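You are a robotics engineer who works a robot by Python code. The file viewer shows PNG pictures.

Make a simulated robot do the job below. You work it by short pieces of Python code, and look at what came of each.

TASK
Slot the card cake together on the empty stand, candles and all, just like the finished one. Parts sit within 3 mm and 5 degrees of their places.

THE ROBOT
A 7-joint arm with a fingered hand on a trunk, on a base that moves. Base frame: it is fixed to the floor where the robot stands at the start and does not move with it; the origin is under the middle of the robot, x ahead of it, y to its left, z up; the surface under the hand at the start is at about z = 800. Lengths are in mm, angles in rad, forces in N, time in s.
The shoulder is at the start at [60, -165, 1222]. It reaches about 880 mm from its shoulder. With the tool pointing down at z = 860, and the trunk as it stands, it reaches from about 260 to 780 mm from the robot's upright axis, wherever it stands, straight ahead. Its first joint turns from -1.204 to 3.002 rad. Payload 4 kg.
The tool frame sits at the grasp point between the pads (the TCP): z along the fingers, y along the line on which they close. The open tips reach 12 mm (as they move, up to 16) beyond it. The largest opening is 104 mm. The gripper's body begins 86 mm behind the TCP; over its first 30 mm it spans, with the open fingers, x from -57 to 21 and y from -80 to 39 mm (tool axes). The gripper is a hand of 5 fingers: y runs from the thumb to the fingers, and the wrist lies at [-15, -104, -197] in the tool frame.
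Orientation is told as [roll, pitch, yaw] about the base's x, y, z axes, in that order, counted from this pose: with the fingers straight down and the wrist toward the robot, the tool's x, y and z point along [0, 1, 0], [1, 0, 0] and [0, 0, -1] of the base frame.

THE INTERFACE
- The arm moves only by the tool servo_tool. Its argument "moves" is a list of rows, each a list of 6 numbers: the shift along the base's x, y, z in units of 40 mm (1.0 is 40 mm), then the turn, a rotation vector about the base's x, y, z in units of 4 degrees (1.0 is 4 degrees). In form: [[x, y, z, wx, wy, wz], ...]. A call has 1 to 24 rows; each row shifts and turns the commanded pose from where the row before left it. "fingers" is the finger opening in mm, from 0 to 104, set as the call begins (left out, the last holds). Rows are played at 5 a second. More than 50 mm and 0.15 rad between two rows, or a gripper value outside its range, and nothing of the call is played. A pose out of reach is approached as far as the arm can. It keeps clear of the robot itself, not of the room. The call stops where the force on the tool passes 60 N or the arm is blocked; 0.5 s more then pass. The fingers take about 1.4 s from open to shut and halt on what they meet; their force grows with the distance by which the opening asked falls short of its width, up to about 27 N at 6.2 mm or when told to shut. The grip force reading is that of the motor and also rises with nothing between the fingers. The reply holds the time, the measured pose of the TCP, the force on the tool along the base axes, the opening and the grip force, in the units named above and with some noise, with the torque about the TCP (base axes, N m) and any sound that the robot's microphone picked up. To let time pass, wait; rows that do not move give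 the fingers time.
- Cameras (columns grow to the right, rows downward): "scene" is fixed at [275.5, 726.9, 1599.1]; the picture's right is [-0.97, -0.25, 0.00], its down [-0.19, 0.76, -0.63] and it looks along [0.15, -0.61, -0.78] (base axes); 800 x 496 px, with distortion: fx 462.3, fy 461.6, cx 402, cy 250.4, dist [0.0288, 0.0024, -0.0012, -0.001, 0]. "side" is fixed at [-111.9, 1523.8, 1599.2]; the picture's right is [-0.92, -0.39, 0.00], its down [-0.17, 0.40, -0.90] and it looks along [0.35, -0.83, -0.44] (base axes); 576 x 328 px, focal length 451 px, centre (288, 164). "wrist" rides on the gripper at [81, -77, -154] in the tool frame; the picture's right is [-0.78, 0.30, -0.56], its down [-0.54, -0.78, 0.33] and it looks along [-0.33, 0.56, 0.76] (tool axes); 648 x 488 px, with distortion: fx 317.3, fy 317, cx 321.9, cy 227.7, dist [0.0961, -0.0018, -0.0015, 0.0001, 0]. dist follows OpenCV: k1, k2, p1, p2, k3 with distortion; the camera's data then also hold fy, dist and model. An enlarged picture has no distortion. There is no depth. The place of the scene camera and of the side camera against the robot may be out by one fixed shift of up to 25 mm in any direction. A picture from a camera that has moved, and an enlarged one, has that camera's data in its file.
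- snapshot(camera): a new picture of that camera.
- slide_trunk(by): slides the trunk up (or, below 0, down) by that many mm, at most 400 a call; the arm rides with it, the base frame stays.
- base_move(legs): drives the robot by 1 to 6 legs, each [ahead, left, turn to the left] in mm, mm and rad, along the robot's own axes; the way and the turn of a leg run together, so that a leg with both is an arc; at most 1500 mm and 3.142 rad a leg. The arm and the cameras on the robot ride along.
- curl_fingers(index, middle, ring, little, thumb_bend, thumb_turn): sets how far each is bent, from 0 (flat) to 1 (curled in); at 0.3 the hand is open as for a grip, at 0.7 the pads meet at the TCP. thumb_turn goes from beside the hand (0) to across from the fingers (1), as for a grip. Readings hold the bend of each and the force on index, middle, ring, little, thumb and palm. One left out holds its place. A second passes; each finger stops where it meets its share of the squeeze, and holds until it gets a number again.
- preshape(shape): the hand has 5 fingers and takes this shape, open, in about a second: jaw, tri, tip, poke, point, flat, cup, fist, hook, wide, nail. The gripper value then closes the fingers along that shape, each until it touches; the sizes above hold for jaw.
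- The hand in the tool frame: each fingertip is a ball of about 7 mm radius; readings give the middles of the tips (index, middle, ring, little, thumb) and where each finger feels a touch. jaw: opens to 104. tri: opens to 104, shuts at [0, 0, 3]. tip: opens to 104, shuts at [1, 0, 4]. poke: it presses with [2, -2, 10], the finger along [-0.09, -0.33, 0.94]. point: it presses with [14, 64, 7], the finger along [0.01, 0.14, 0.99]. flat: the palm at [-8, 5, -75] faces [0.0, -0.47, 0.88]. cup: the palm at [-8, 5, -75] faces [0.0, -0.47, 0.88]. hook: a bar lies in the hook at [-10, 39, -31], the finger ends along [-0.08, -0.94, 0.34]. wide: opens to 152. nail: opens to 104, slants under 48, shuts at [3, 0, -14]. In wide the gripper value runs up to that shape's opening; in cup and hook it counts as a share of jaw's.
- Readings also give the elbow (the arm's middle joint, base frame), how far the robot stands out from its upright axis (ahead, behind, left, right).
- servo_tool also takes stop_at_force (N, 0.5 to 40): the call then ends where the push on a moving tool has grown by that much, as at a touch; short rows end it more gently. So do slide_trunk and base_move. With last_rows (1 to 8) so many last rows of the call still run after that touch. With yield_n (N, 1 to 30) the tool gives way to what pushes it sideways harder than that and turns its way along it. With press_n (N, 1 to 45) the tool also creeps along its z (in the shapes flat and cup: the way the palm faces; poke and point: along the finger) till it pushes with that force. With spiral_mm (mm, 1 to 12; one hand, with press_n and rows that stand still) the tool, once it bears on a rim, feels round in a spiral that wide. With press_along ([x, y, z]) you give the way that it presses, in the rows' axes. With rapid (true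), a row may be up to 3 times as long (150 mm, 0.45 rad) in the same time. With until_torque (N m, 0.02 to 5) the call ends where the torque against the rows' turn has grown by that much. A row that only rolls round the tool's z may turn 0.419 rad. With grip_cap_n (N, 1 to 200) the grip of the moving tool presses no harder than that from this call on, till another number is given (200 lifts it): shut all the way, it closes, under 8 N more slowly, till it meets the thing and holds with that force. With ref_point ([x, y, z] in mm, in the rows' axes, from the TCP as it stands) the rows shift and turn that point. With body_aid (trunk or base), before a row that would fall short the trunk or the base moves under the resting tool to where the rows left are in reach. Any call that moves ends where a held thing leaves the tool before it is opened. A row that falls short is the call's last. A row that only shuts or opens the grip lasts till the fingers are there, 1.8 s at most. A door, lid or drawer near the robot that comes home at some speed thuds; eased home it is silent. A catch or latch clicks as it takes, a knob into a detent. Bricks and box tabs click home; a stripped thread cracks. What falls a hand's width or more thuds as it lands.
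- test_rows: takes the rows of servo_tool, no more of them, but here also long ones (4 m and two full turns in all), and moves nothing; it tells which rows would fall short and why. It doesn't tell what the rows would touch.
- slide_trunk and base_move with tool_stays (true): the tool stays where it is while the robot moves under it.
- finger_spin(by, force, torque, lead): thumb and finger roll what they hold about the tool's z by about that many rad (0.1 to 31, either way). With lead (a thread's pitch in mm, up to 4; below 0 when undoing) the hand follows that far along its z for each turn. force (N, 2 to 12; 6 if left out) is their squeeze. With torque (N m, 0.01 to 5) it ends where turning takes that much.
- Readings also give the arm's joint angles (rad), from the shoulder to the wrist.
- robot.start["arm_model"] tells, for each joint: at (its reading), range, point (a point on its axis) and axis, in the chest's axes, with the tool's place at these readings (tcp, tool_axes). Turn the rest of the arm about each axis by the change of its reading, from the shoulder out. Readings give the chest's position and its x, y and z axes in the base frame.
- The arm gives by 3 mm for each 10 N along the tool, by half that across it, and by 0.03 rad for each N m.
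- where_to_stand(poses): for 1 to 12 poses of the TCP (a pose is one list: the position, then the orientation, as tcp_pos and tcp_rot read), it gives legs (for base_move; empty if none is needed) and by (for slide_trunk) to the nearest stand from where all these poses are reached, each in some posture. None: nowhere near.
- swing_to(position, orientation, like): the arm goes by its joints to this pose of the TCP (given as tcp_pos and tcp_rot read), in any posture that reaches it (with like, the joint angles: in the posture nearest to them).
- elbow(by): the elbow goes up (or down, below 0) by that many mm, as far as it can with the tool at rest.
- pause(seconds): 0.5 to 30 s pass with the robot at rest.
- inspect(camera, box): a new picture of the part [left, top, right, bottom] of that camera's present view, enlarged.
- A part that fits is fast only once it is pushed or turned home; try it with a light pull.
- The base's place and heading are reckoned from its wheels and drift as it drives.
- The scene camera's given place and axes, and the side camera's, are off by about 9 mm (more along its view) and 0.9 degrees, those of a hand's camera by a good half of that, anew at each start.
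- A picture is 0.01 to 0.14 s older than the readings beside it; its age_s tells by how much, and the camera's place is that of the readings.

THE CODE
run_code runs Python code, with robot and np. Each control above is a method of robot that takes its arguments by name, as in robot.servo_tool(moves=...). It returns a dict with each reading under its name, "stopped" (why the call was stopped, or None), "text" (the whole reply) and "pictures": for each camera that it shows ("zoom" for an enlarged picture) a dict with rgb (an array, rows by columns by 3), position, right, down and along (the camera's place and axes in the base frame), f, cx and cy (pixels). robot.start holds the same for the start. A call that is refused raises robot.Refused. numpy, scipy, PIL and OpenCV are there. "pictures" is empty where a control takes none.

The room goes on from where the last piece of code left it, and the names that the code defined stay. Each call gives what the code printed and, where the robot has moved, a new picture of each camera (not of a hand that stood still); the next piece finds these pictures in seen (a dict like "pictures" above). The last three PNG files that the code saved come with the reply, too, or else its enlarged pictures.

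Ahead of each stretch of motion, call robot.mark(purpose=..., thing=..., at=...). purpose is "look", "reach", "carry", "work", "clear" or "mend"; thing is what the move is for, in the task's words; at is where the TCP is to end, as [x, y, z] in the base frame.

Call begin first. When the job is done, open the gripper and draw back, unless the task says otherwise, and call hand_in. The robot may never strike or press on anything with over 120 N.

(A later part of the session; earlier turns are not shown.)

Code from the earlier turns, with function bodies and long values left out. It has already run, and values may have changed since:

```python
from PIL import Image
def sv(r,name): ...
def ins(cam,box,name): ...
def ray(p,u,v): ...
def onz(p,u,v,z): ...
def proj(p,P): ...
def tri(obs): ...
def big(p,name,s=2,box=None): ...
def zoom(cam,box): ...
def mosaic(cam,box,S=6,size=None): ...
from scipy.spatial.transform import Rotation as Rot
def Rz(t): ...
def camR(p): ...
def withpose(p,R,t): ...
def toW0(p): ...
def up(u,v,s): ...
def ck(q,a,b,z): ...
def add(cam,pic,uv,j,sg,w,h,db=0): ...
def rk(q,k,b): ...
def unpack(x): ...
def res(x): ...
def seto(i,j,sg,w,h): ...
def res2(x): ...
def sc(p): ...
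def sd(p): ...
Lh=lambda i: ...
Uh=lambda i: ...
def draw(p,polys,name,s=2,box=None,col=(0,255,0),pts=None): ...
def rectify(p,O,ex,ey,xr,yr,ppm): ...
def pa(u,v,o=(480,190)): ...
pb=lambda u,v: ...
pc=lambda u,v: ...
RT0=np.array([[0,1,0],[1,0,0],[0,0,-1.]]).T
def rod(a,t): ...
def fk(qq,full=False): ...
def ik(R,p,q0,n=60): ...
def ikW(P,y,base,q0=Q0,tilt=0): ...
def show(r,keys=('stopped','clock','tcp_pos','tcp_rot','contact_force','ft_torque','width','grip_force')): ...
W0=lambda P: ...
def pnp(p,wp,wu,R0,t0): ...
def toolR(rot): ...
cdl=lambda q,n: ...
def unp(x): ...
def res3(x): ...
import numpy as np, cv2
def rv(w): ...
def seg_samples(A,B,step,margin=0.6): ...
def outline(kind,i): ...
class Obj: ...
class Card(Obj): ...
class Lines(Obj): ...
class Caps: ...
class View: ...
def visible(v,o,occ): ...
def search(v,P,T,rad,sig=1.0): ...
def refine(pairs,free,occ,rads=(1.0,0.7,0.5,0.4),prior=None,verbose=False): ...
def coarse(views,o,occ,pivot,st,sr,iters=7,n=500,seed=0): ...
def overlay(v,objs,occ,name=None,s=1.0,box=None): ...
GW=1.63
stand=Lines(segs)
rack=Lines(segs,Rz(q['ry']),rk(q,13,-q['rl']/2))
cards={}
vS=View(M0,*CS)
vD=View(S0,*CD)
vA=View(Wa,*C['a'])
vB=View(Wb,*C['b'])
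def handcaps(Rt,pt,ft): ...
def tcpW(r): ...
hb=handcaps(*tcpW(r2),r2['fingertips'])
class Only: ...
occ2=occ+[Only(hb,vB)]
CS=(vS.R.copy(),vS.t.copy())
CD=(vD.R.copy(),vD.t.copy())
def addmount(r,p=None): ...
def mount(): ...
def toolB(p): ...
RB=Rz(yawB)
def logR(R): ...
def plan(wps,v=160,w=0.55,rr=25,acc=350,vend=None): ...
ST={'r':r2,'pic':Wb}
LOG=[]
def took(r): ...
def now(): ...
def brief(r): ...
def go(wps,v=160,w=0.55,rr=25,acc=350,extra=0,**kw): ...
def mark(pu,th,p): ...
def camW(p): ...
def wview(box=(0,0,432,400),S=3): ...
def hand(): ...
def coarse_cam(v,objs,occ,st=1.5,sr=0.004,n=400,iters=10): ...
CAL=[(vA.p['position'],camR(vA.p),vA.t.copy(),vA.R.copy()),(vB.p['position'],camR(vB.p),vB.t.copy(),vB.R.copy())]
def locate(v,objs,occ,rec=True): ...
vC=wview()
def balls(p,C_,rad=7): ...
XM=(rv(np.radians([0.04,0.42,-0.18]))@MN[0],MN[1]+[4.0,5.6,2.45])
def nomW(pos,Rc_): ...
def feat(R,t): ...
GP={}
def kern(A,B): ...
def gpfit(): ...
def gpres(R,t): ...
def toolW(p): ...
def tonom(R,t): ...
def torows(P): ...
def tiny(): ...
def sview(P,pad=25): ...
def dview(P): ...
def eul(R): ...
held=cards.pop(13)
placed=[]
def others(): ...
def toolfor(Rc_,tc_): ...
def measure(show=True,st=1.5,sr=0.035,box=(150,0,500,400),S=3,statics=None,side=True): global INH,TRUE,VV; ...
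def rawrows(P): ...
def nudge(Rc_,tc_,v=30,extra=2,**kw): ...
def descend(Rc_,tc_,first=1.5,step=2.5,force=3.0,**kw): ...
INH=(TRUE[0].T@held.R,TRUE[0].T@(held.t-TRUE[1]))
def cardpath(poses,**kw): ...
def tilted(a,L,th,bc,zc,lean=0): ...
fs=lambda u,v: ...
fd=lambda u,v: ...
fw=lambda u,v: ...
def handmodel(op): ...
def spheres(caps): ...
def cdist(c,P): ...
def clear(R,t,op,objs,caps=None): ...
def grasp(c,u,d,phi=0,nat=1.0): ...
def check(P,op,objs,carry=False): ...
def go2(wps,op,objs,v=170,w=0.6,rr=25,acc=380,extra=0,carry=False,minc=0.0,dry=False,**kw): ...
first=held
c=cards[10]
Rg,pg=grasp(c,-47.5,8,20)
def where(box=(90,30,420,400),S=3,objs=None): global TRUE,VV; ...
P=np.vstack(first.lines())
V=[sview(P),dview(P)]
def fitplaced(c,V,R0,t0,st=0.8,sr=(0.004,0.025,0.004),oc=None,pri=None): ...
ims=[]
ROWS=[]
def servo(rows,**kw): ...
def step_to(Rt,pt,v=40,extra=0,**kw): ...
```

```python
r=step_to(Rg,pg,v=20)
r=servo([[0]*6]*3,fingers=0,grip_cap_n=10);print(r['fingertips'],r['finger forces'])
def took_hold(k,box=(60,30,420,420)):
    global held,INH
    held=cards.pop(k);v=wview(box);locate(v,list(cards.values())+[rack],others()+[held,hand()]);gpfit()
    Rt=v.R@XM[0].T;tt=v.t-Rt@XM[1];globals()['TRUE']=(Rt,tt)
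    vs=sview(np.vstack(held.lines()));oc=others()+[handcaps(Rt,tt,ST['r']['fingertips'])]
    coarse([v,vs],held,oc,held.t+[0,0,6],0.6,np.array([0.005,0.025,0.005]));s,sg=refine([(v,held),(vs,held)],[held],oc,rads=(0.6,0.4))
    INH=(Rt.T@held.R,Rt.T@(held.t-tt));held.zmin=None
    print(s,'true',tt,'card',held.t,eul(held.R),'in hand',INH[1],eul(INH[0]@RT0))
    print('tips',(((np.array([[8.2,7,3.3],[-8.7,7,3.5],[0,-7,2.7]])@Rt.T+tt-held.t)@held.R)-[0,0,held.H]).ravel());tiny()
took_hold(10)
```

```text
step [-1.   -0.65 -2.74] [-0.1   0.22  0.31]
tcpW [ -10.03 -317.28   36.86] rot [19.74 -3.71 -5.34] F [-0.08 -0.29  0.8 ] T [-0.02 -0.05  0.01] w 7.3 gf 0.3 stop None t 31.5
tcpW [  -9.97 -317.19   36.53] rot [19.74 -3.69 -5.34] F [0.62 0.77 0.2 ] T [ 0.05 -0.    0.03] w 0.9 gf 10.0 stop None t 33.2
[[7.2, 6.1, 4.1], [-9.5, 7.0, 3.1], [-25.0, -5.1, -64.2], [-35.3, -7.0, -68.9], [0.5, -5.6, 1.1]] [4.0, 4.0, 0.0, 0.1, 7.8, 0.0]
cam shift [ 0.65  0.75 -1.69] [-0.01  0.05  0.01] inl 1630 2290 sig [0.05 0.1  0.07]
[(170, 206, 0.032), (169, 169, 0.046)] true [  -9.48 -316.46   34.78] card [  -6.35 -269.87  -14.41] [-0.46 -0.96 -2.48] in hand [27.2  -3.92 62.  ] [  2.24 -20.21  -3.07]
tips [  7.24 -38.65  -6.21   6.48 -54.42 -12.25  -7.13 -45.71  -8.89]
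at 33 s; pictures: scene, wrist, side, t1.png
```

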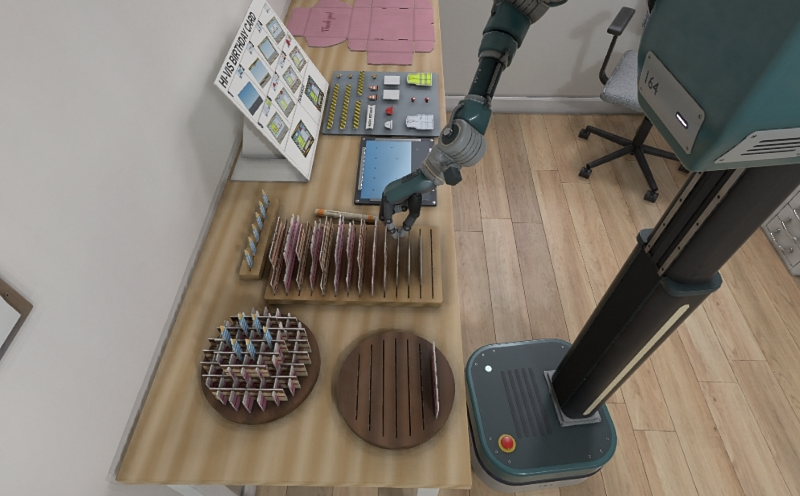

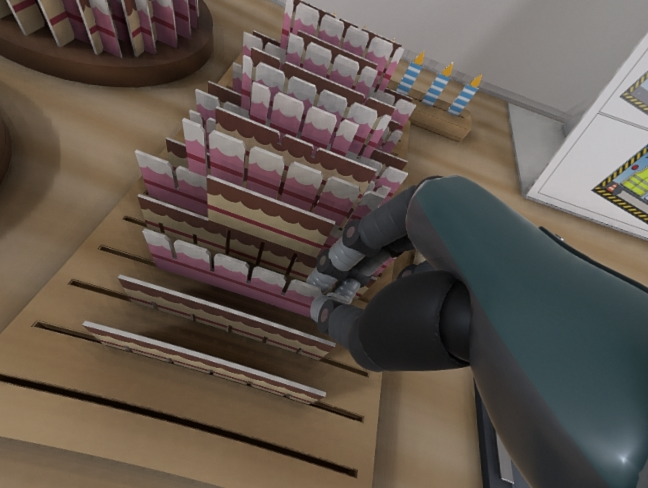

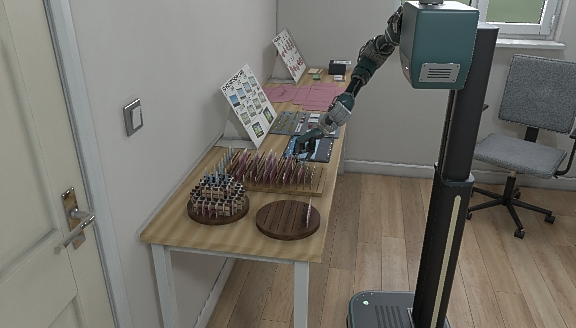

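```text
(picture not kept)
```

```python
def gpfit():
    F=[];Y=[]
    for pos,Rc_,t,R in CAL:
        Rn,tn=nomW(pos,Rc_);Rt=R@XM[0].T;tt=t-Rt@XM[1];F.append(feat(Rn,tn));Y.append(np.r_[tt-tn,logR(Rt@Rn.T)])
    F=np.array(F);Y=np.array(Y);GP['m']=F.mean(0);GP['F']=F;GP['Y']=Y;GP['a']=np.linalg.solve(kern(F,F)+0.5*np.eye(len(F)),Y)
gpfit()
def go2(wps,op,objs,v=170,w=0.6,rr=25,acc=380,extra=2,carry=False,minc=0.0,dry=False,start=None,**kw):
    R0,t0=start or TRUE
    P=plan([(R0,t0)]+wps,v,w,rr,acc);c_=check(P,op,objs,carry);print('rows',len(P)-1,'clear',c_,'aim',wps[-1][1],eul(wps[-1][0]@RT0.T))
    if dry: return P
    assert c_[0]>=minc
    rows=torows(P)+[[0]*6]*extra
    while len(rows)>24 and not any(rows[-1]): rows.pop()
    assert len(rows)<=24
    return servo(rows,**kw)
L=Lh(3);Rt,pt=toolfor(*tilted(66,L,4,-L+2,8))
R,t=TRUE
mark('carry','second short pink card',pt-[0,0,18])
r=go2([(R,t+[0,0,58]),(R,t+[8,165,58]),(Rt,pt+[0,0,18]),(Rt,pt)],0,others(),rr=[20,70,15],carry=True,minc=1.5)
measure(box=(110,0,500,400),st=1.2,sr=0.03)
```

```text
rows 14 clear (5.4, 'idx2', ('brown', 2, [18.0, -270.0]), [-9.0, -316.0, 43.0]) aim [ 65.73 -48.49  57.5 ] [24.2  -2.13 -3.15]
tcpW [ 65.94 -50.86  58.28] rot [24.38 -1.96 -3.42] F [0.32 0.43 0.  ] T [-0.01  0.    0.02] w 0.9 gf 10.8 stop None t 36.7
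cam shift [0.06 0.87 0.27] [-0.06  0.16  0.1 ] inl 1328 1610 sig [0.17 0.16 0.21]
[(221, 243, 0.039), (151, 199, 0.041), (208, 253, 0.162)] sig [0.05 0.13 0.14] [0.17 0.07 0.05]
card [63.59  0.35 12.55] [4.1  1.35 1.19] in hand [26.83 -5.96 62.33] [  3.51 -20.26  -4.11]
at 37 s; pictures: scene, wrist, side, m0.png
```

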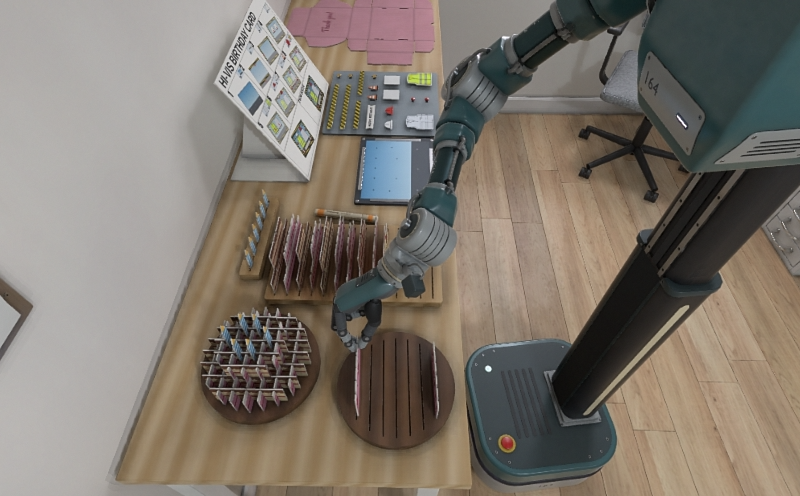

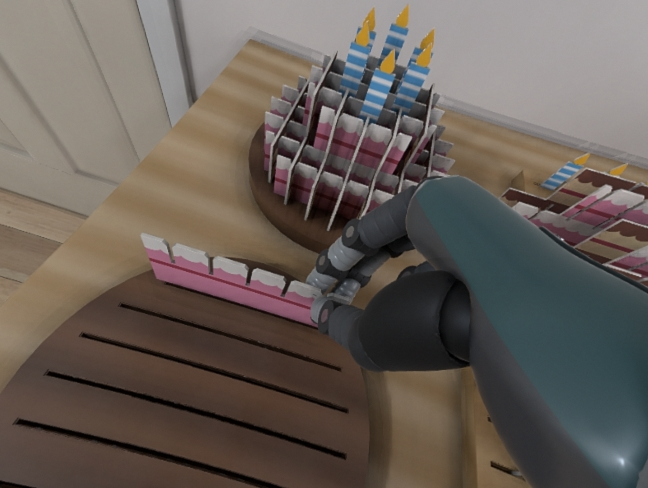

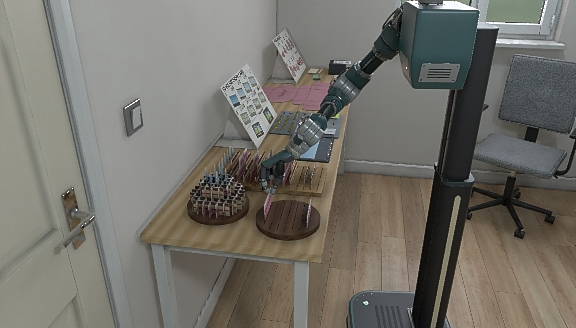

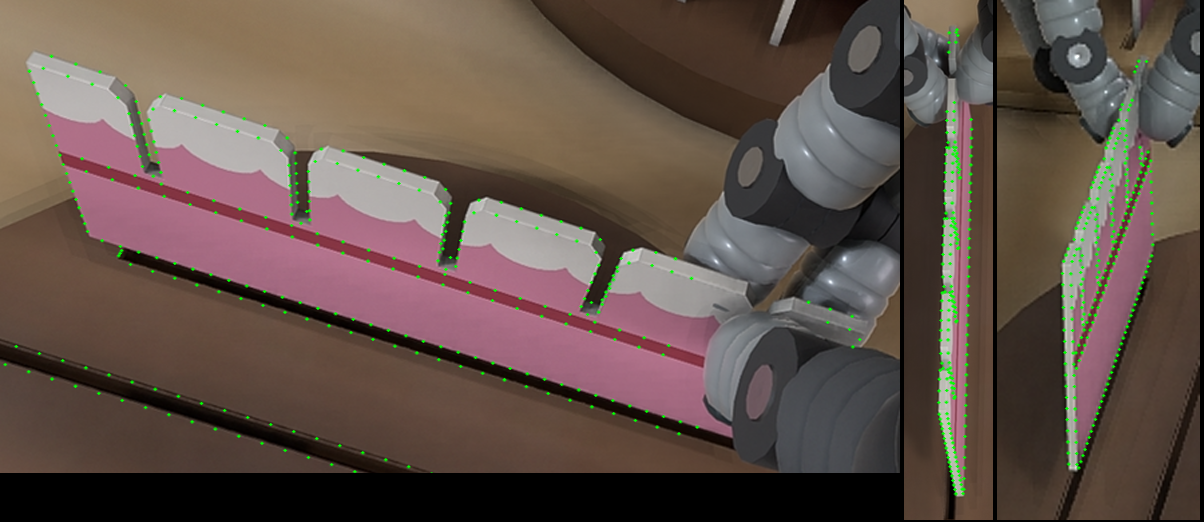

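```python
oc=others()+[held,handcaps(*TRUE,ST['r']['fingertips'])]
vs2=sview(np.array([[-100,-100,0],[100,100,0],[100,-100,0],[-100,100,0.]]))
for nm,vv,o in (('start',[vS],[]),('now',[vs2],oc),('wrist',[VV[0]],oc),('both',[vs2,VV[0]],oc)):
    s_=Lines(stand.segs);st,sg=refine([(x,s_) for x in vv],[s_],o,rads=(1.0,0.7,0.5),prior={s_:(np.array([5,5,0.01]),np.array([1e-4,1e-4,0.1]))});print(nm,s_.t,eul(s_.R),st)
v=VV[0]
ims=[rectify(x.pic(),[0,0,0],[1,0,0],[0,1,0],(15,75),(20,35),20) for x in (vS,vs2,v)]
for im in ims:
    for a in (22,44,66):
        for s in (-GW,GW): im[::4,int(round((a+s-15)*20))]=(0,255,0)
Image.fromarray(np.vstack(ims)).save('a.png')
```

```text
start [-0.04  0.1  -0.  ] [ 0.   -0.   -0.04] [(287, 584, 0.099)]
now [-0.07  0.11 -0.  ] [ 0.    0.   -0.07] [(266, 496, 0.136)]
wrist [ 0.35 -0.01 -0.  ] [-0.    0.   -0.13] [(170, 183, 0.056)]
both [ 0.33  0.06 -0.  ] [-0.    0.   -0.16] [(171, 495, 0.239), (172, 184, 0.053)]
at 37 s; pictures: a.png
```

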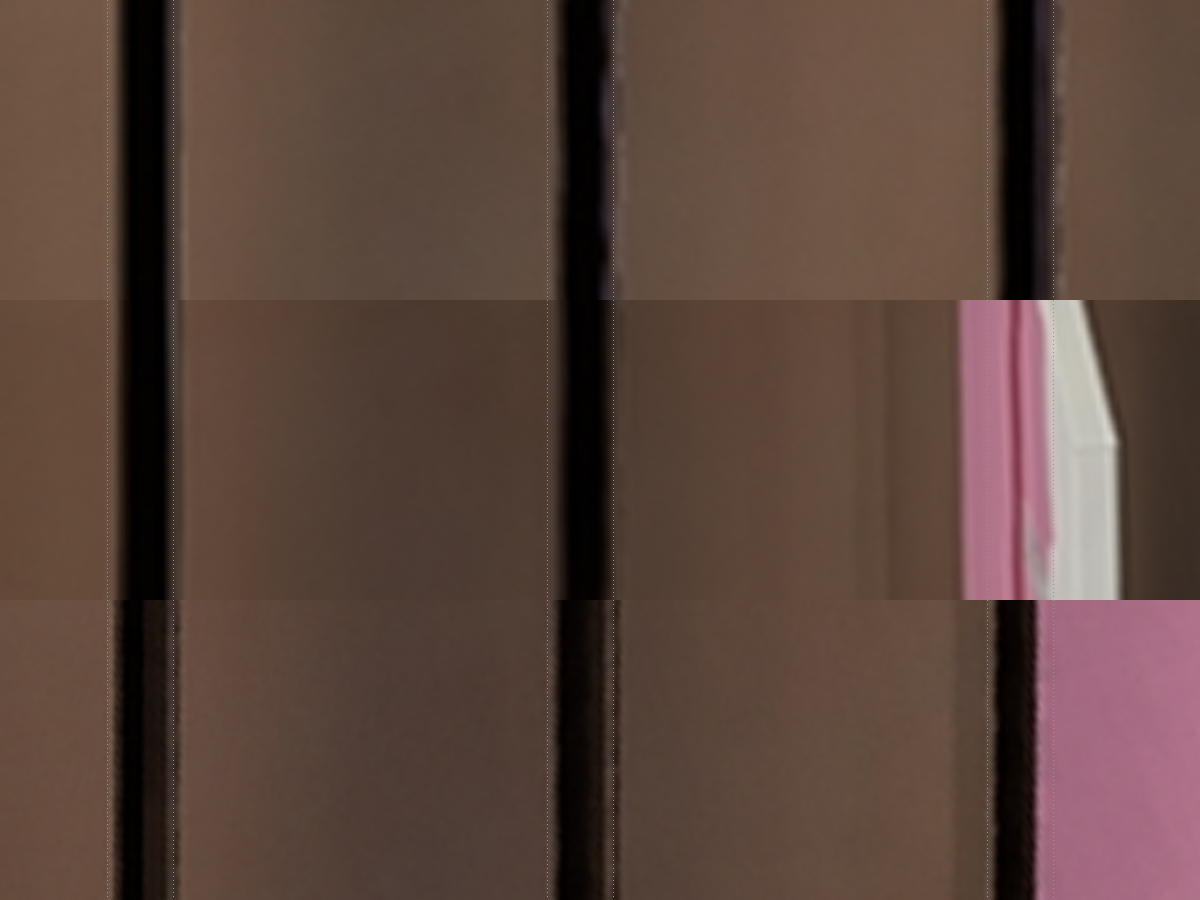

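```python
res_=[]
for i in range(-3,4):
    l=Lh(i)-6
    for b0 in np.linspace(-l,l-10,6):
        im=rectify(vS.pic(),[22*i,0,0],[1,0,0],[0,1,0],(-3,3),(b0,b0+10),20).astype(float).mean((0,2));xs=np.arange(-3,3,0.05)[:len(im)]
        w=np.clip(0.5*(im.min()+np.median(np.r_[im[:10],im[-10:]]))-im,0,None)>0;res_.append((22*i,b0+5,xs[w].min(),xs[w].max()))
res_=np.array(res_);A=np.c_[np.ones(len(res_)),res_[:,0],res_[:,1]]
print(np.linalg.lstsq(A,res_[:,2:].mean(1),rcond=None)[0]*[1,100,57.3],np.median(res_[:,3]-res_[:,2]))
for i in range(-3,4): m=res_[:,0]==22*i;print(i,res_[m,2:].mean(0))
for x,o in ((vB,occ2),(vC,others()+[hb]),(v,oc)):
    s_=Lines(stand.segs,Rz(np.radians(-0.13)),[0.4,0,0]);st,sg=refine([(x,s_)],[s_],o,rads=(0.7,0.5),prior={s_:(np.array([5,5,0.01]),np.array([1e-4,1e-4,0.1]))});print(s_.t,eul(s_.R),st)
for sg_ in (-1,1):
    out=[]
    for i in range(-3,4):
        im=rectify(vS.pic(),[22*i+0.4,sg_*Lh(i),0],[1,0,0],[0,sg_,0],(-0.8,0.8),(-3,3),20).astype(float).mean((1,2))[::-1];ys=np.arange(-3,3,0.05)[:len(im)]+0.05
        g=np.gradient(im);k=np.where(g>0.5*g[60:].max())[0];k=k[k>=k.max()-8];out.append((ys[k]*g[k]).sum()/g[k].sum())
    print(sg_,np.array(out))
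```

```text
[ 0.25 -0.32  0.06] 2.4499999999999913
-3 [-0.89  1.73]
-2 [-0.85  1.62]
-1 [-1.01  1.62]
0 [-0.83  1.54]
1 [-1.02  1.3 ]
2 [-1.    1.16]
3 [-1.05  1.1 ]
[ 0.08 -0.09 -0.  ] [ 0.    0.   -0.03] [(176, 182, 0.042)]
[ 0.08 -0.2  -0.  ] [ 0.    0.   -0.09] [(105, 108, 0.044)]
[ 0.35 -0.01 -0.  ] [-0.    0.   -0.13] [(171, 183, 0.055)]
-1 [0.58 0.63 0.59 0.55 0.6  0.72 0.73]
1 [1.02 0.9  0.85 0.8  0.85 0.85 0.84]
at 37 s; pictures: none, as the robot has not moved
```

```python
Rs_,ts_=Rz(np.radians(-0.06)),np.array([0.22,0.12,0])
inv=lambda R,t:(Rs_.T@R,Rs_.T@(t-ts_))
for o in others()+[held,rack,vS,vD,vA,vB,vC]: o.R,o.t=inv(o.R,o.t)
CS=inv(*CS);CD=inv(*CD);TRUE=inv(*TRUE);CAL[:]=[(a,b)+inv(R,t)[::-1] for a,b,t,R in CAL];gpfit()
segs=[]
for i in range(-3,4):
    a=22*i;l=Lh(i)+0.8
    segs+=[((a-GW,-l,0),(a-GW,l,0)),((a+GW,-l,0),(a+GW,l,0)),((a-GW,l,0),(a+GW,l,0)),((a-GW,-l,0),(a+GW,-l,0))]
stand=Lines(segs,step=1.5)
r=nudge(*tilted(66,L,4,-L+2,2.0));measure(box=(20,0,440,480),st=0.7,sr=0.012)
def corners(c=None):
    c=c or held;l=Lh(abs(c.i));print('corners',c.R@[0,-l,0]+c.t,c.R@[0,l,0]+c.t,'L',round(l,2))
corners()
```

```text
step [ 0.45  1.61 -6.39] [-0.09 -1.36 -1.25]
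tcpW [ 66.6  -48.35  52.34] rot [24.41 -3.55 -3.92] F [ 0.32  0.02 -0.3 ] T [0.01 0.02 0.01] w 0.9 gf 10.2 stop None t 38.0
cam shift [-0.37  0.49 -0.57] [-0.02  0.03 -0.01] inl 1999 2274 sig [0.11 0.13 0.12]
[(214, 243, 0.046), (151, 202, 0.06), (221, 253, 0.159)] sig [0.05 0.13 0.14] [0.17 0.07 0.05]
card [66.29  2.55  5.73] [ 4.09 -0.19  0.29] in hand [26.79 -5.95 62.54] [  3.55 -20.29  -4.13]
corners [ 66.6  -55.51   1.58] [65.98 60.6   9.88] L 58.21
at 38 s; pictures: scene, wrist, side, m1.png
```

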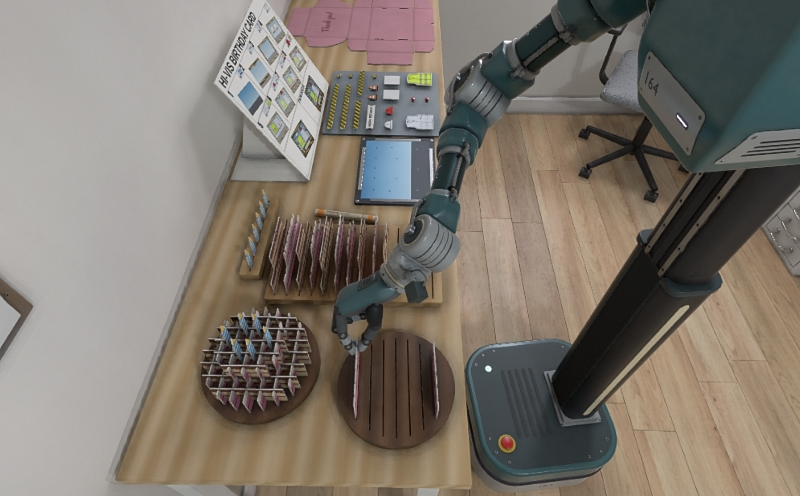

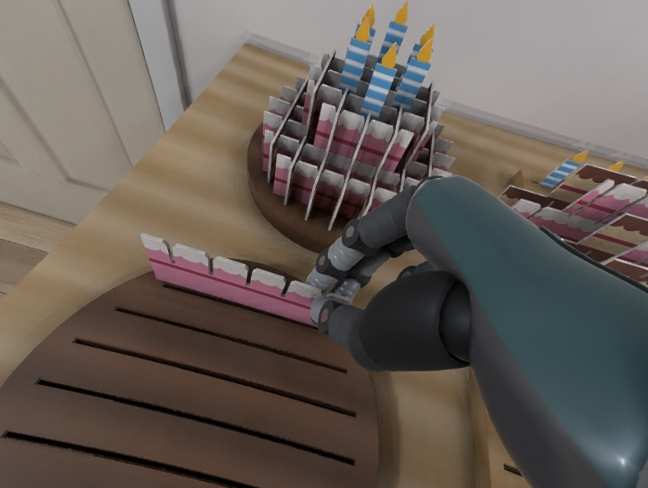

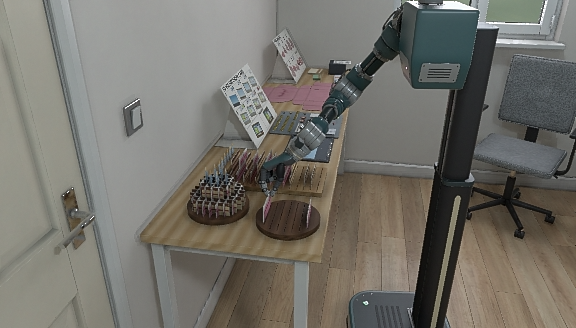

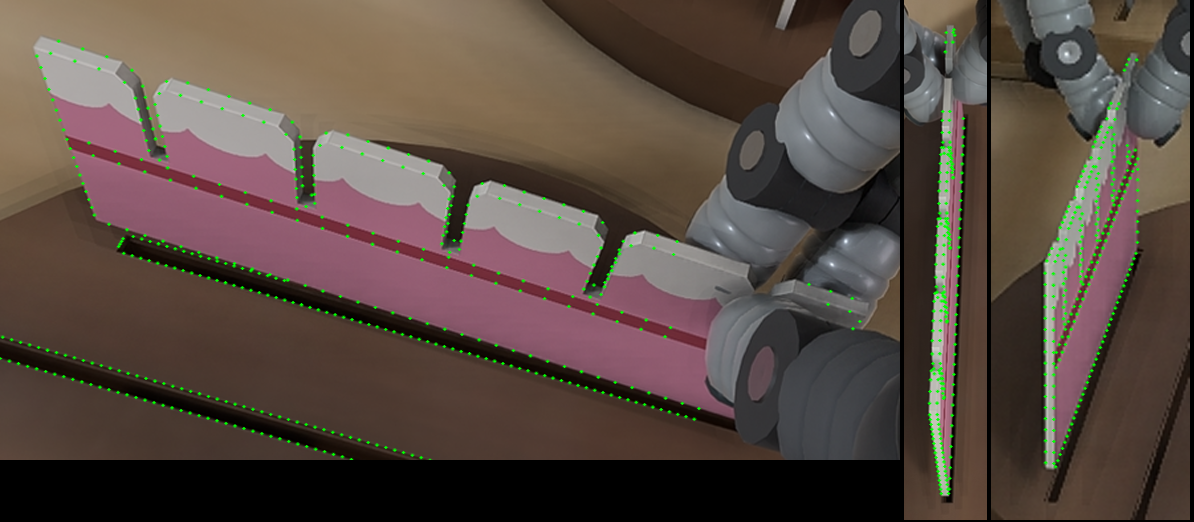

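```python
ps=[tilted(66,L,4,-L+2.5,1.3),tilted(66,L,4,-L+2.5,0.3),tilted(66,L,4,-L+2.3,-1.5),tilted(66,L,4,-L+1.5,-3.5),tilted(66,L,4,-L+0.2,-4.8),tilted(66,L,4,-L-0.4,-5.5)]
mark('work','second short pink card into its groove',toolfor(*tilted(66,L,0,-L,-10.4))[1])
held.zmin=1.0
r=cardpath(ps,stop_at_force=4);measure(box=(20,0,440,480),st=0.7,sr=0.015);corners()
```

```text
total [-0.4  -3.02 -7.09] [-0.09  0.18 -0.29]
tcpW [ 65.67 -50.2   45.19] rot [24.43 -3.49 -4.47] F [ 0.04 -0.63  0.2 ] T [ 0.02 -0.01  0.  ] w 1.2 gf 10.1 stop None t 39.4
cam shift [-0.27  0.06 -0.78] [-0.   -0.05  0.01] inl 2029 2253 sig [0.11 0.12 0.11]
[(183, 215, 0.054), (118, 170, 0.057), (185, 221, 0.163)] sig [0.09 0.14 0.16] [0.18 0.1  0.06]
card [66.4   0.76 -1.32] [ 4.38 -0.27 -0.39] in hand [27.22 -5.63 62.57] [  3.33 -20.05  -3.98]
corners [ 66.03 -57.27  -5.76] [66.78 58.8   3.13] L 58.21
at 39 s; pictures: scene, wrist, side, m0.png
```

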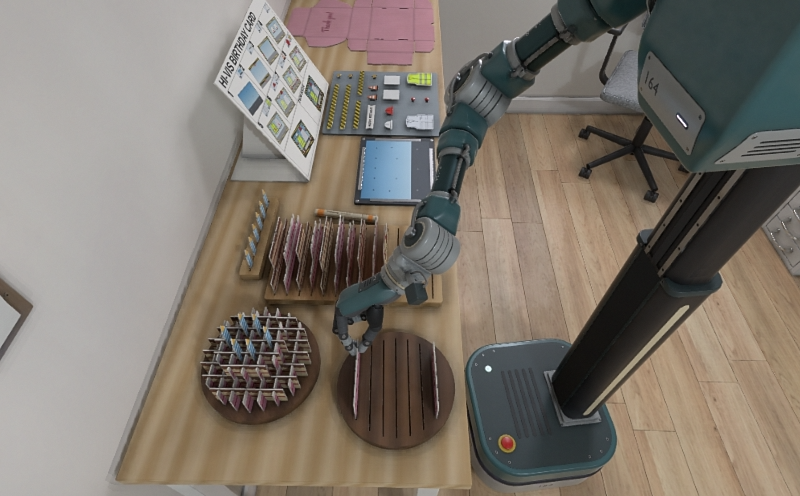

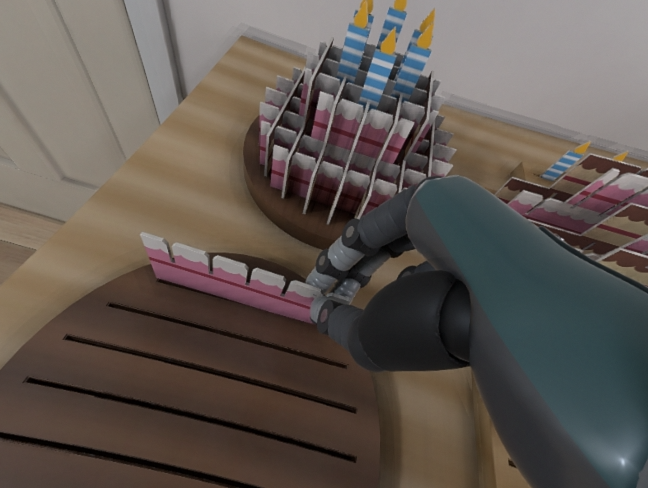

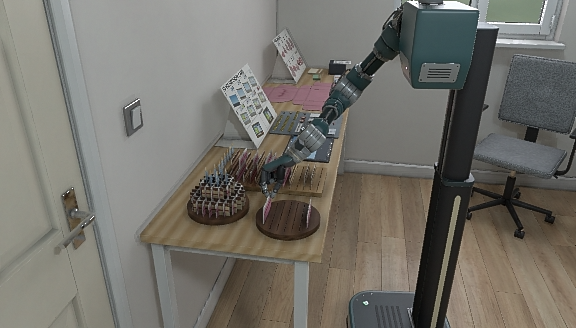

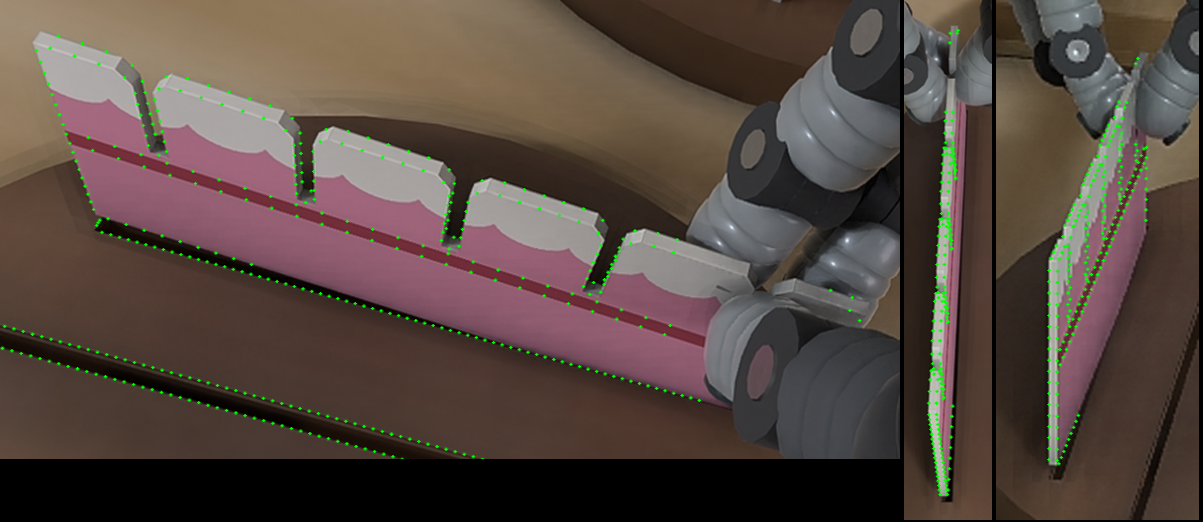

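```python
ps=[tilted(66,L,4,-L+0.1,-5.7),tilted(66,L,3.2,-L-0.3,-5.7),tilted(66,L,2.2,-L-0.4,-6),tilted(66,L,1.0,-L-0.4,-6.8),tilted(66,L,0,-L-0.2,-8.2),tilted(66,L,-0.2,-L,-9.6),tilted(66,L,-0.2,-L,-10.2)]
r=cardpath(ps,stop_at_force=5);measure(box=(20,0,440,480),st=0.7,sr=0.02);corners()
```

```text
total [ 0.16  3.06 -5.17] [-4.58  0.29  0.38]
tcpW [ 64.49 -46.15  40.15] rot [19.55 -3.37 -3.72] F [ 0.3   0.75 -0.2 ] T [-0.01  0.   -0.02] w 1.2 gf 9.9 stop None t 41.0
cam shift [-0.22 -1.03  0.51] [ 0.05 -0.    0.  ] inl 1943 2158 sig [0.11 0.12 0.11]
[(170, 204, 0.042), (105, 168, 0.074), (112, 147, 0.146)] sig [0.12 0.17 0.17] [0.23 0.14 0.07]
card [66.21 -0.34 -9.3 ] [-0.62 -2.09 -0.01] in hand [27.17 -3.83 62.65] [  1.28 -20.15  -4.08]
corners [ 66.17 -58.54  -8.67] [66.24 57.87 -9.94] L 58.21
at 41 s; pictures: scene, wrist, side, m1.png
```

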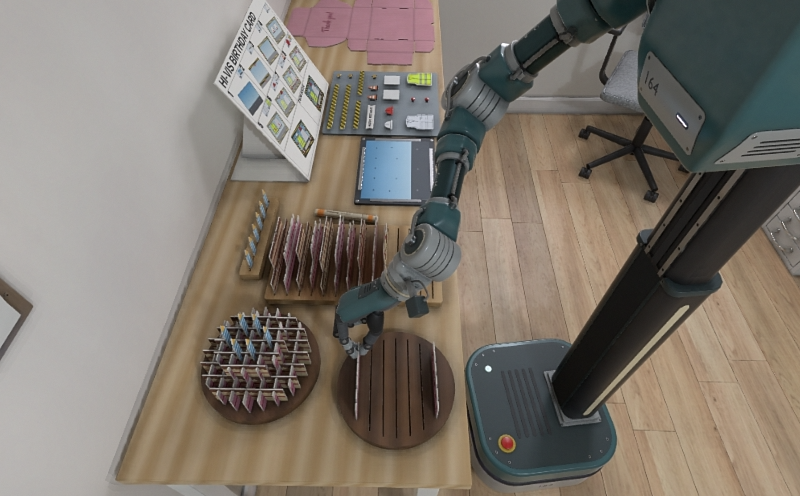

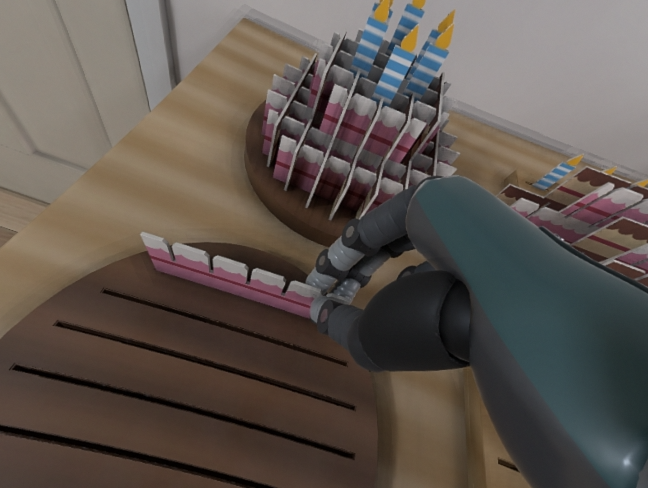

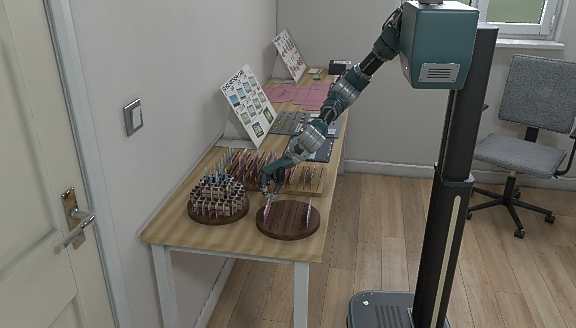

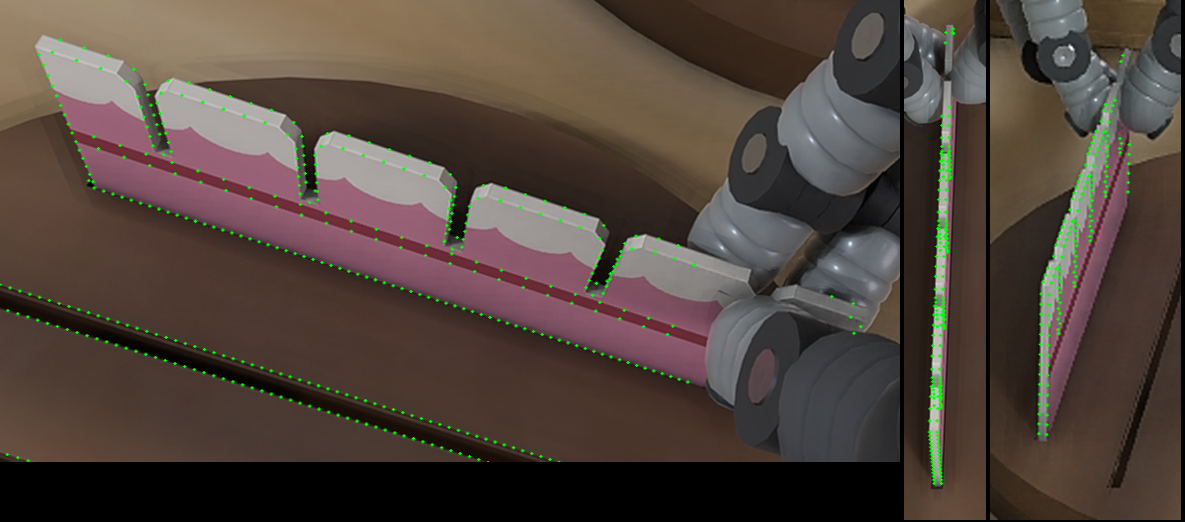

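```python
NAT=rv(np.radians([0,-4.0,0]))@rv(np.radians([0,0,-3.1]))
def release(name,shift=(0,0,0),op=8,n=2):
    global TRUE
    mark('clear',name,TRUE[1]+[0,0,30]);d=np.array(shift,float)
    r=servo([np.r_[RB@d/40,0,0,0].tolist()]+[[0]*6]*(n-1),fingers=op);TRUE=(TRUE[0],TRUE[1]+d);placed.append(held);held.zmin=1.0;print(r['fingertips'][:2],r['fingertips'][4])
def slowend(P,d=6,n=3):
    return P
release('second short pink card',(1.0,0,0))
held.R=np.eye(3);held.t=np.array([66,0,-10.4])
c=cards[6];Rg,pg=grasp(c,4,4.5);pg=pg+[-1.2,0,0];print(pg,clear(Rg,pg,8,[o for k,o in cards.items() if k!=6]))
R,t=TRUE
mark('reach','tall pink card',pg)
r=go2([(R,t-R[:,2]*25+[0,0,45]),(Rg,pg+[0,25,45]),(Rg,pg+[0,0,13])],8,list(cards.values())+placed[:-1],rr=[35,30],extra=2)
where();print('err',TRUE[1]-pg-[0,0,13],eul(TRUE[0]@Rg.T))
```

```text
tcpW [ 64.53 -47.07  39.3 ] rot [19.52 -3.34 -3.83] F [1.35 0.78 0.  ] T [ 0.01 -0.01  0.02] w 5.6 gf 0.1 stop None t 41.9
[[8.2, 8.9, 3.6], [-8.6, 10.2, 4.2]] [-0.8, -9.9, 2.7]
[  87.78 -265.63   78.75] (-0.3, 'mid3', ('pink', 1, [114.0, -274.0]))
rows 12 clear (4.2, 'mid3', ('pink', 2, [89.0, -270.0]), [88.0, -266.0, 92.0]) aim [  87.78 -265.63   91.75] [ 0.04 -3.96 -5.28]
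tcpW [  89.06 -265.09   90.51] rot [-0.05 -3.79 -5.29] F [ 0.17  0.26 -0.6 ] T [ 0.    0.01 -0.02] w 9.4 gf 0.1 stop None t 44.9
cam shift [-2.32  0.15 -1.  ] [-0.09 -0.16 -0.02] inl 1693 2134 sig [0.08 0.14 0.11]
true [  87.14 -265.2    89.86] [-0.14 -3.96 -5.31]
err [-0.65  0.42 -1.88] [-0.18  0.02 -0.03]
at 45 s; pictures: scene, wrist, side, t1.png
```

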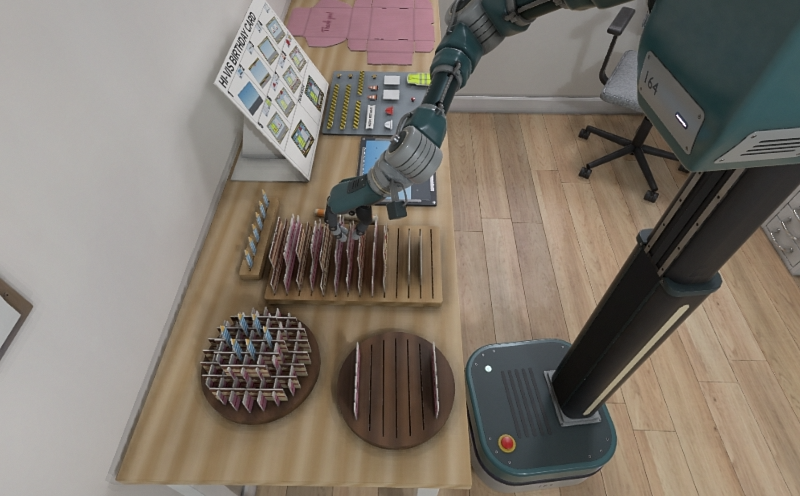

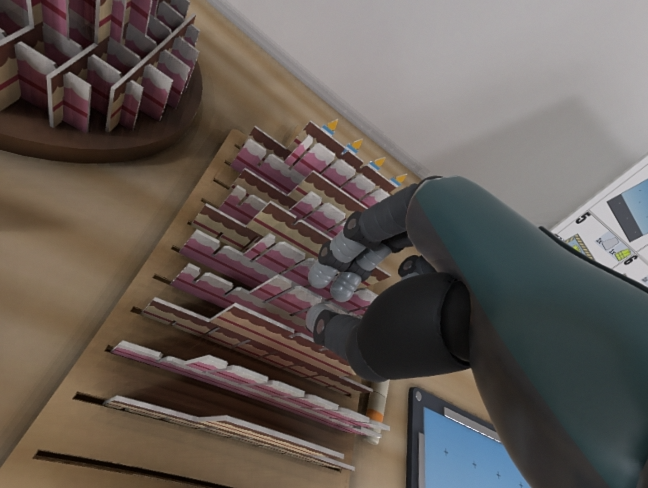

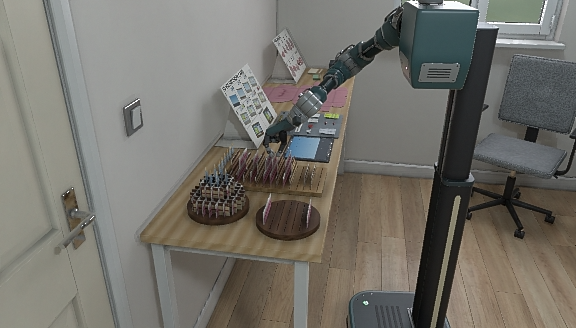

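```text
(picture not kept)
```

```python
TIPS=np.array([[8.2,7,3.3],[-8.7,7,3.5],[0,-7,2.7]])
def tipsoncard(c): return ((TIPS@TRUE[0].T+TRUE[1]-c.t)@c.R)-[0,0,c.H]
def pinch(k,Rg,pg,dz=-1.0,cap=10,mind=3.0):
    c=cards[k];r=step_to(Rg,pg+[0,0,dz],v=30,extra=1);where();T=tipsoncard(c);print('err',TRUE[1]-pg,'tips',T.ravel(),'clear',clear(*TRUE,8,[o for j,o in cards.items() if j!=k]))
    if T[:,2].max()>-mind: print('TOO HIGH');return False
    r=servo([[0]*6]*3,fingers=0,grip_cap_n=cap);print(r['fingertips'][:2],r['fingertips'][4],r['finger forces']);took_hold(k);return True
pinch(6,Rg,pg)
```

```text
step [  0.65  -0.42 -12.12] [ 0.18 -0.02  0.03]
tcpW [  87.97 -268.5    79.14] rot [-0.06 -3.8  -5.18] F [-0.69 -0.64  0.5 ] T [ 0.03 -0.01 -0.03] w 9.4 gf 0.1 stop None t 45.8
cam shift [ 0.6   2.95 -0.16] [-0.03 -0.18 -0.11] inl 1534 2138 sig [0.08 0.14 0.11]
true [  88.86 -265.77   79.26] [-0.09 -3.99 -5.29]
err [ 1.08 -0.15  0.52] tips [ 6.81 11.68 -3.61  5.91 -5.2  -3.84 -7.62  4.25 -4.01] clear (-0.9, 'mid3', ('pink', 1, [114.0, -274.0]))
tcpW [  88.39 -267.74   78.85] rot [-0.08 -3.83 -5.18] F [-0.68  0.18  0.4 ] T [0.01 0.03 0.04] w 0.3 gf 9.9 stop None t 47.2
[[8.3, 5.3, 4.4], [-9.4, 6.4, 3.7]] [0.6, -7.2, 1.6] [3.8, 4.8, 0.0, 0.0, 8.6, 0.0]
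cam shift [ 0.38  2.27 -0.07] [-0.03 -0.14 -0.08] inl 1375 2020 sig [0.09 0.15 0.11]
[(179, 212, 0.044), (179, 227, 0.087)] true [  88.99 -265.65   79.01] card [  89.91 -269.07  -14.39] [ 0.46 -0.91 -2.32] in hand [-3.45 -5.23 93.26] [ 3.08  0.52 -2.93]
tips [ 7.99 11.96 -4.61  7.14 -4.92 -4.68 -6.42  4.49 -4.7 ]
at 47 s; pictures: scene, wrist, side, t0.png, t1.png
```

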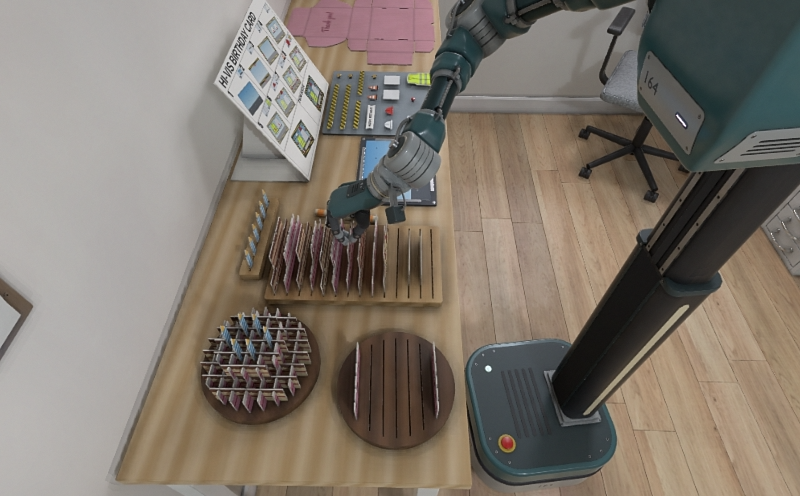

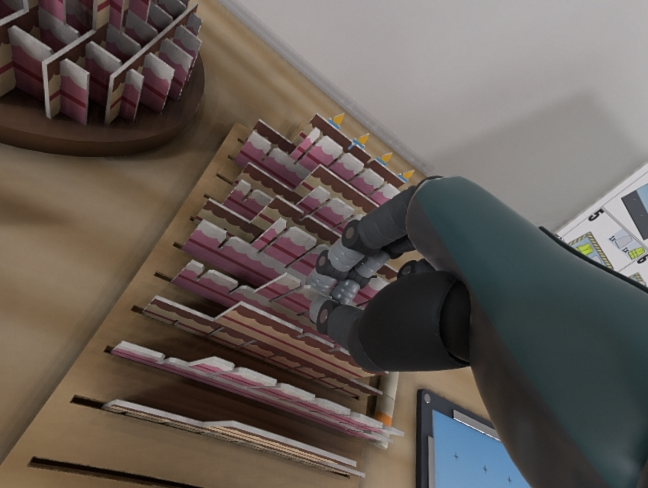

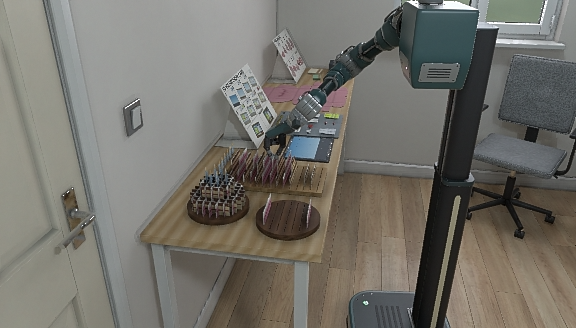

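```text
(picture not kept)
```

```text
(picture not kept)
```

```python
def carry_pink(i,name,lift=106,z=7):
    global L,A_,TH_,INH
    L=Lh(abs(i));A_=22*i;TH_=np.degrees(8/(2*L))
    Rn=RT0.T@NAT.T; pin=np.array([0,0.5,3.2]);Rfree=Rn@rv([logR(Rn.T@INH[0])[0],0,0]);dR=Rfree@INH[0].T;INH=(Rfree,dR@(INH[1]-pin)+pin)
    Rt,pt=toolfor(*tilted(A_,L,TH_,-L+2.2,z));R,t=TRUE
    mark('carry',name,pt-[0,0,18])
    ob=others();c_=check([(R,t+[0,0,20]),(R,t+[0,0,lift])],0,ob,True);print('lift',c_)
    r=go2([(R,t+[0,0,lift+6]),(Rt,np.array([pt[0],pt[1]-25,t[2]+lift+2])),(Rt,pt+[0,0,25]),(Rt,pt)],0,ob,rr=[22,50,20],carry=True,minc=0.5,v=190,extra=3)
    measure(box=(60,0,460,470),st=1.2,sr=0.025);corners()
carry_pink(2,'tall pink card')
```

```text
lift (18.3, 'card', ('brown', 1, [66.0, -272.0]), [89.0, -266.0, 136.0])
rows 15 clear (5.7, 'inail', ('pink', 1, [114.0, -274.0]), [89.0, -266.0, 88.0]) aim [ 44.36   1.35 104.45] [ 2.5  -3.93 -3.18]
tcpW [ 45.5    3.7  102.95] rot [ 2.85 -3.91 -3.31] F [ 0.53  0.06 -0.3 ] T [-0.04 -0.02 -0.03] w 0.2 gf 10.4 stop None t 50.9
cam shift [ 0.25 -0.27  1.19] [ 0.03  0.01 -0.11] inl 1803 2167 sig [0.13 0.21 0.16]
[(249, 291, 0.072), (187, 226, 0.059), (311, 374, 0.197)] sig [0.06 0.11 0.16] [0.11 0.05 0.04]
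card [43.29  2.04  9.76] [ 1.76  1.39 -3.65] in hand [-6.35 -8.47 93.78] [ 5.2  -1.24  0.34]
corners [ 38.38 -73.98   7.42] [48.19 78.05 12.09] L 76.21
at 51 s; pictures: scene, wrist, side, m1.png
```

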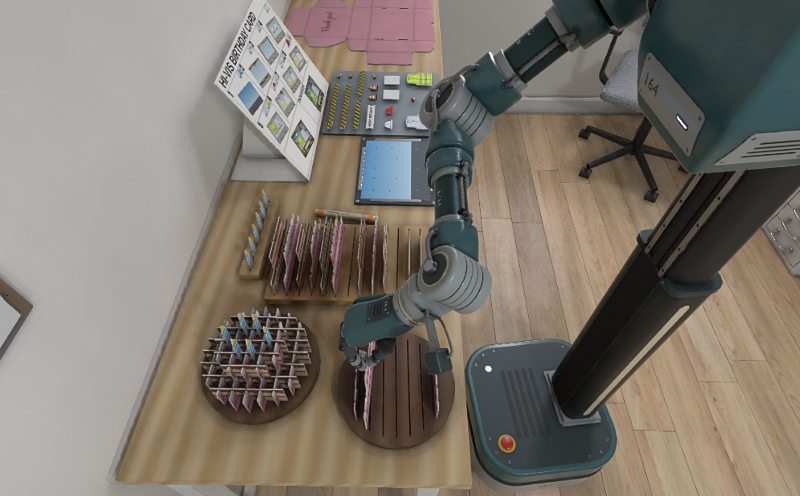

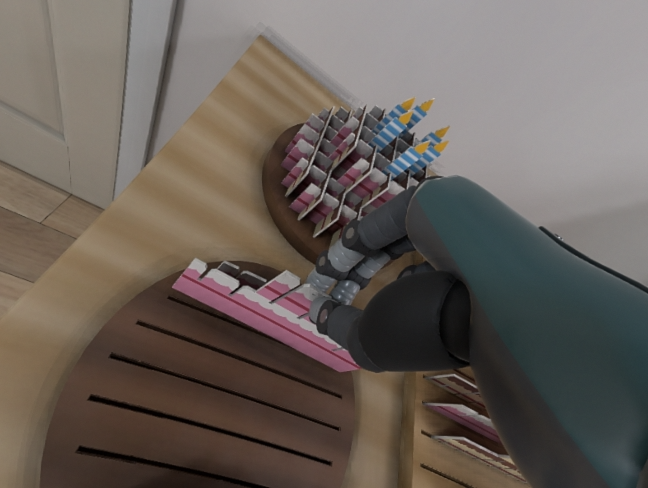

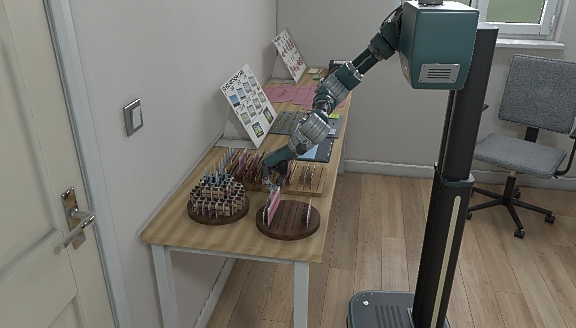

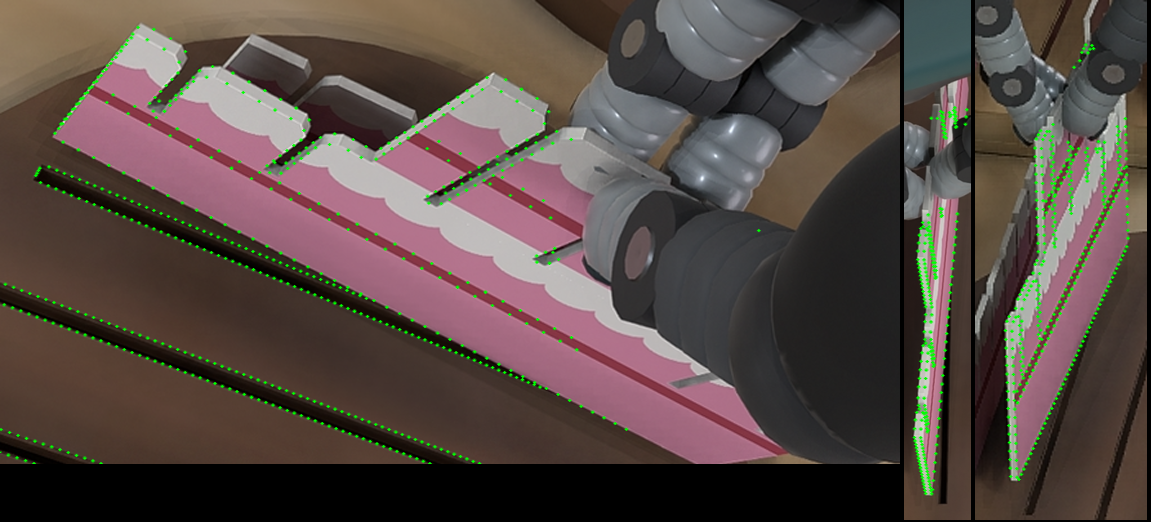

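```python
BX=(60,0,460,470)
r=nudge(*tilted(A_,L,TH_,-L+2.2,2.0));measure(box=BX,st=0.7,sr=0.012,show=False);corners()
```

```text
step [-1.66 -1.86 -3.72] [ 1.21 -1.43  3.63]
tcpW [43.22  0.98 99.73] rot [ 4.2  -5.29  0.29] F [-0.01 -0.41 -0.8 ] T [0.01 0.02 0.  ] w 0.0 gf 10.3 stop None t 52.4
cam shift [ 0.36 -0.66  0.18] [-0.02 -0.05 -0.07] inl 1757 1984 sig [0.13 0.23 0.16]
[(222, 291, 0.066), (87, 242, 0.075), (218, 302, 0.188)] sig [0.06 0.11 0.18] [0.12 0.07 0.05]
card [43.99  1.1   5.28] [3.27 0.08 0.32] in hand [-5.94 -8.49 94.18] [ 5.44 -0.89  0.06]
corners [ 44.41 -74.99   0.93] [43.56 77.18  9.63] L 76.21
at 52 s; pictures: scene, wrist, side, t1.png
```

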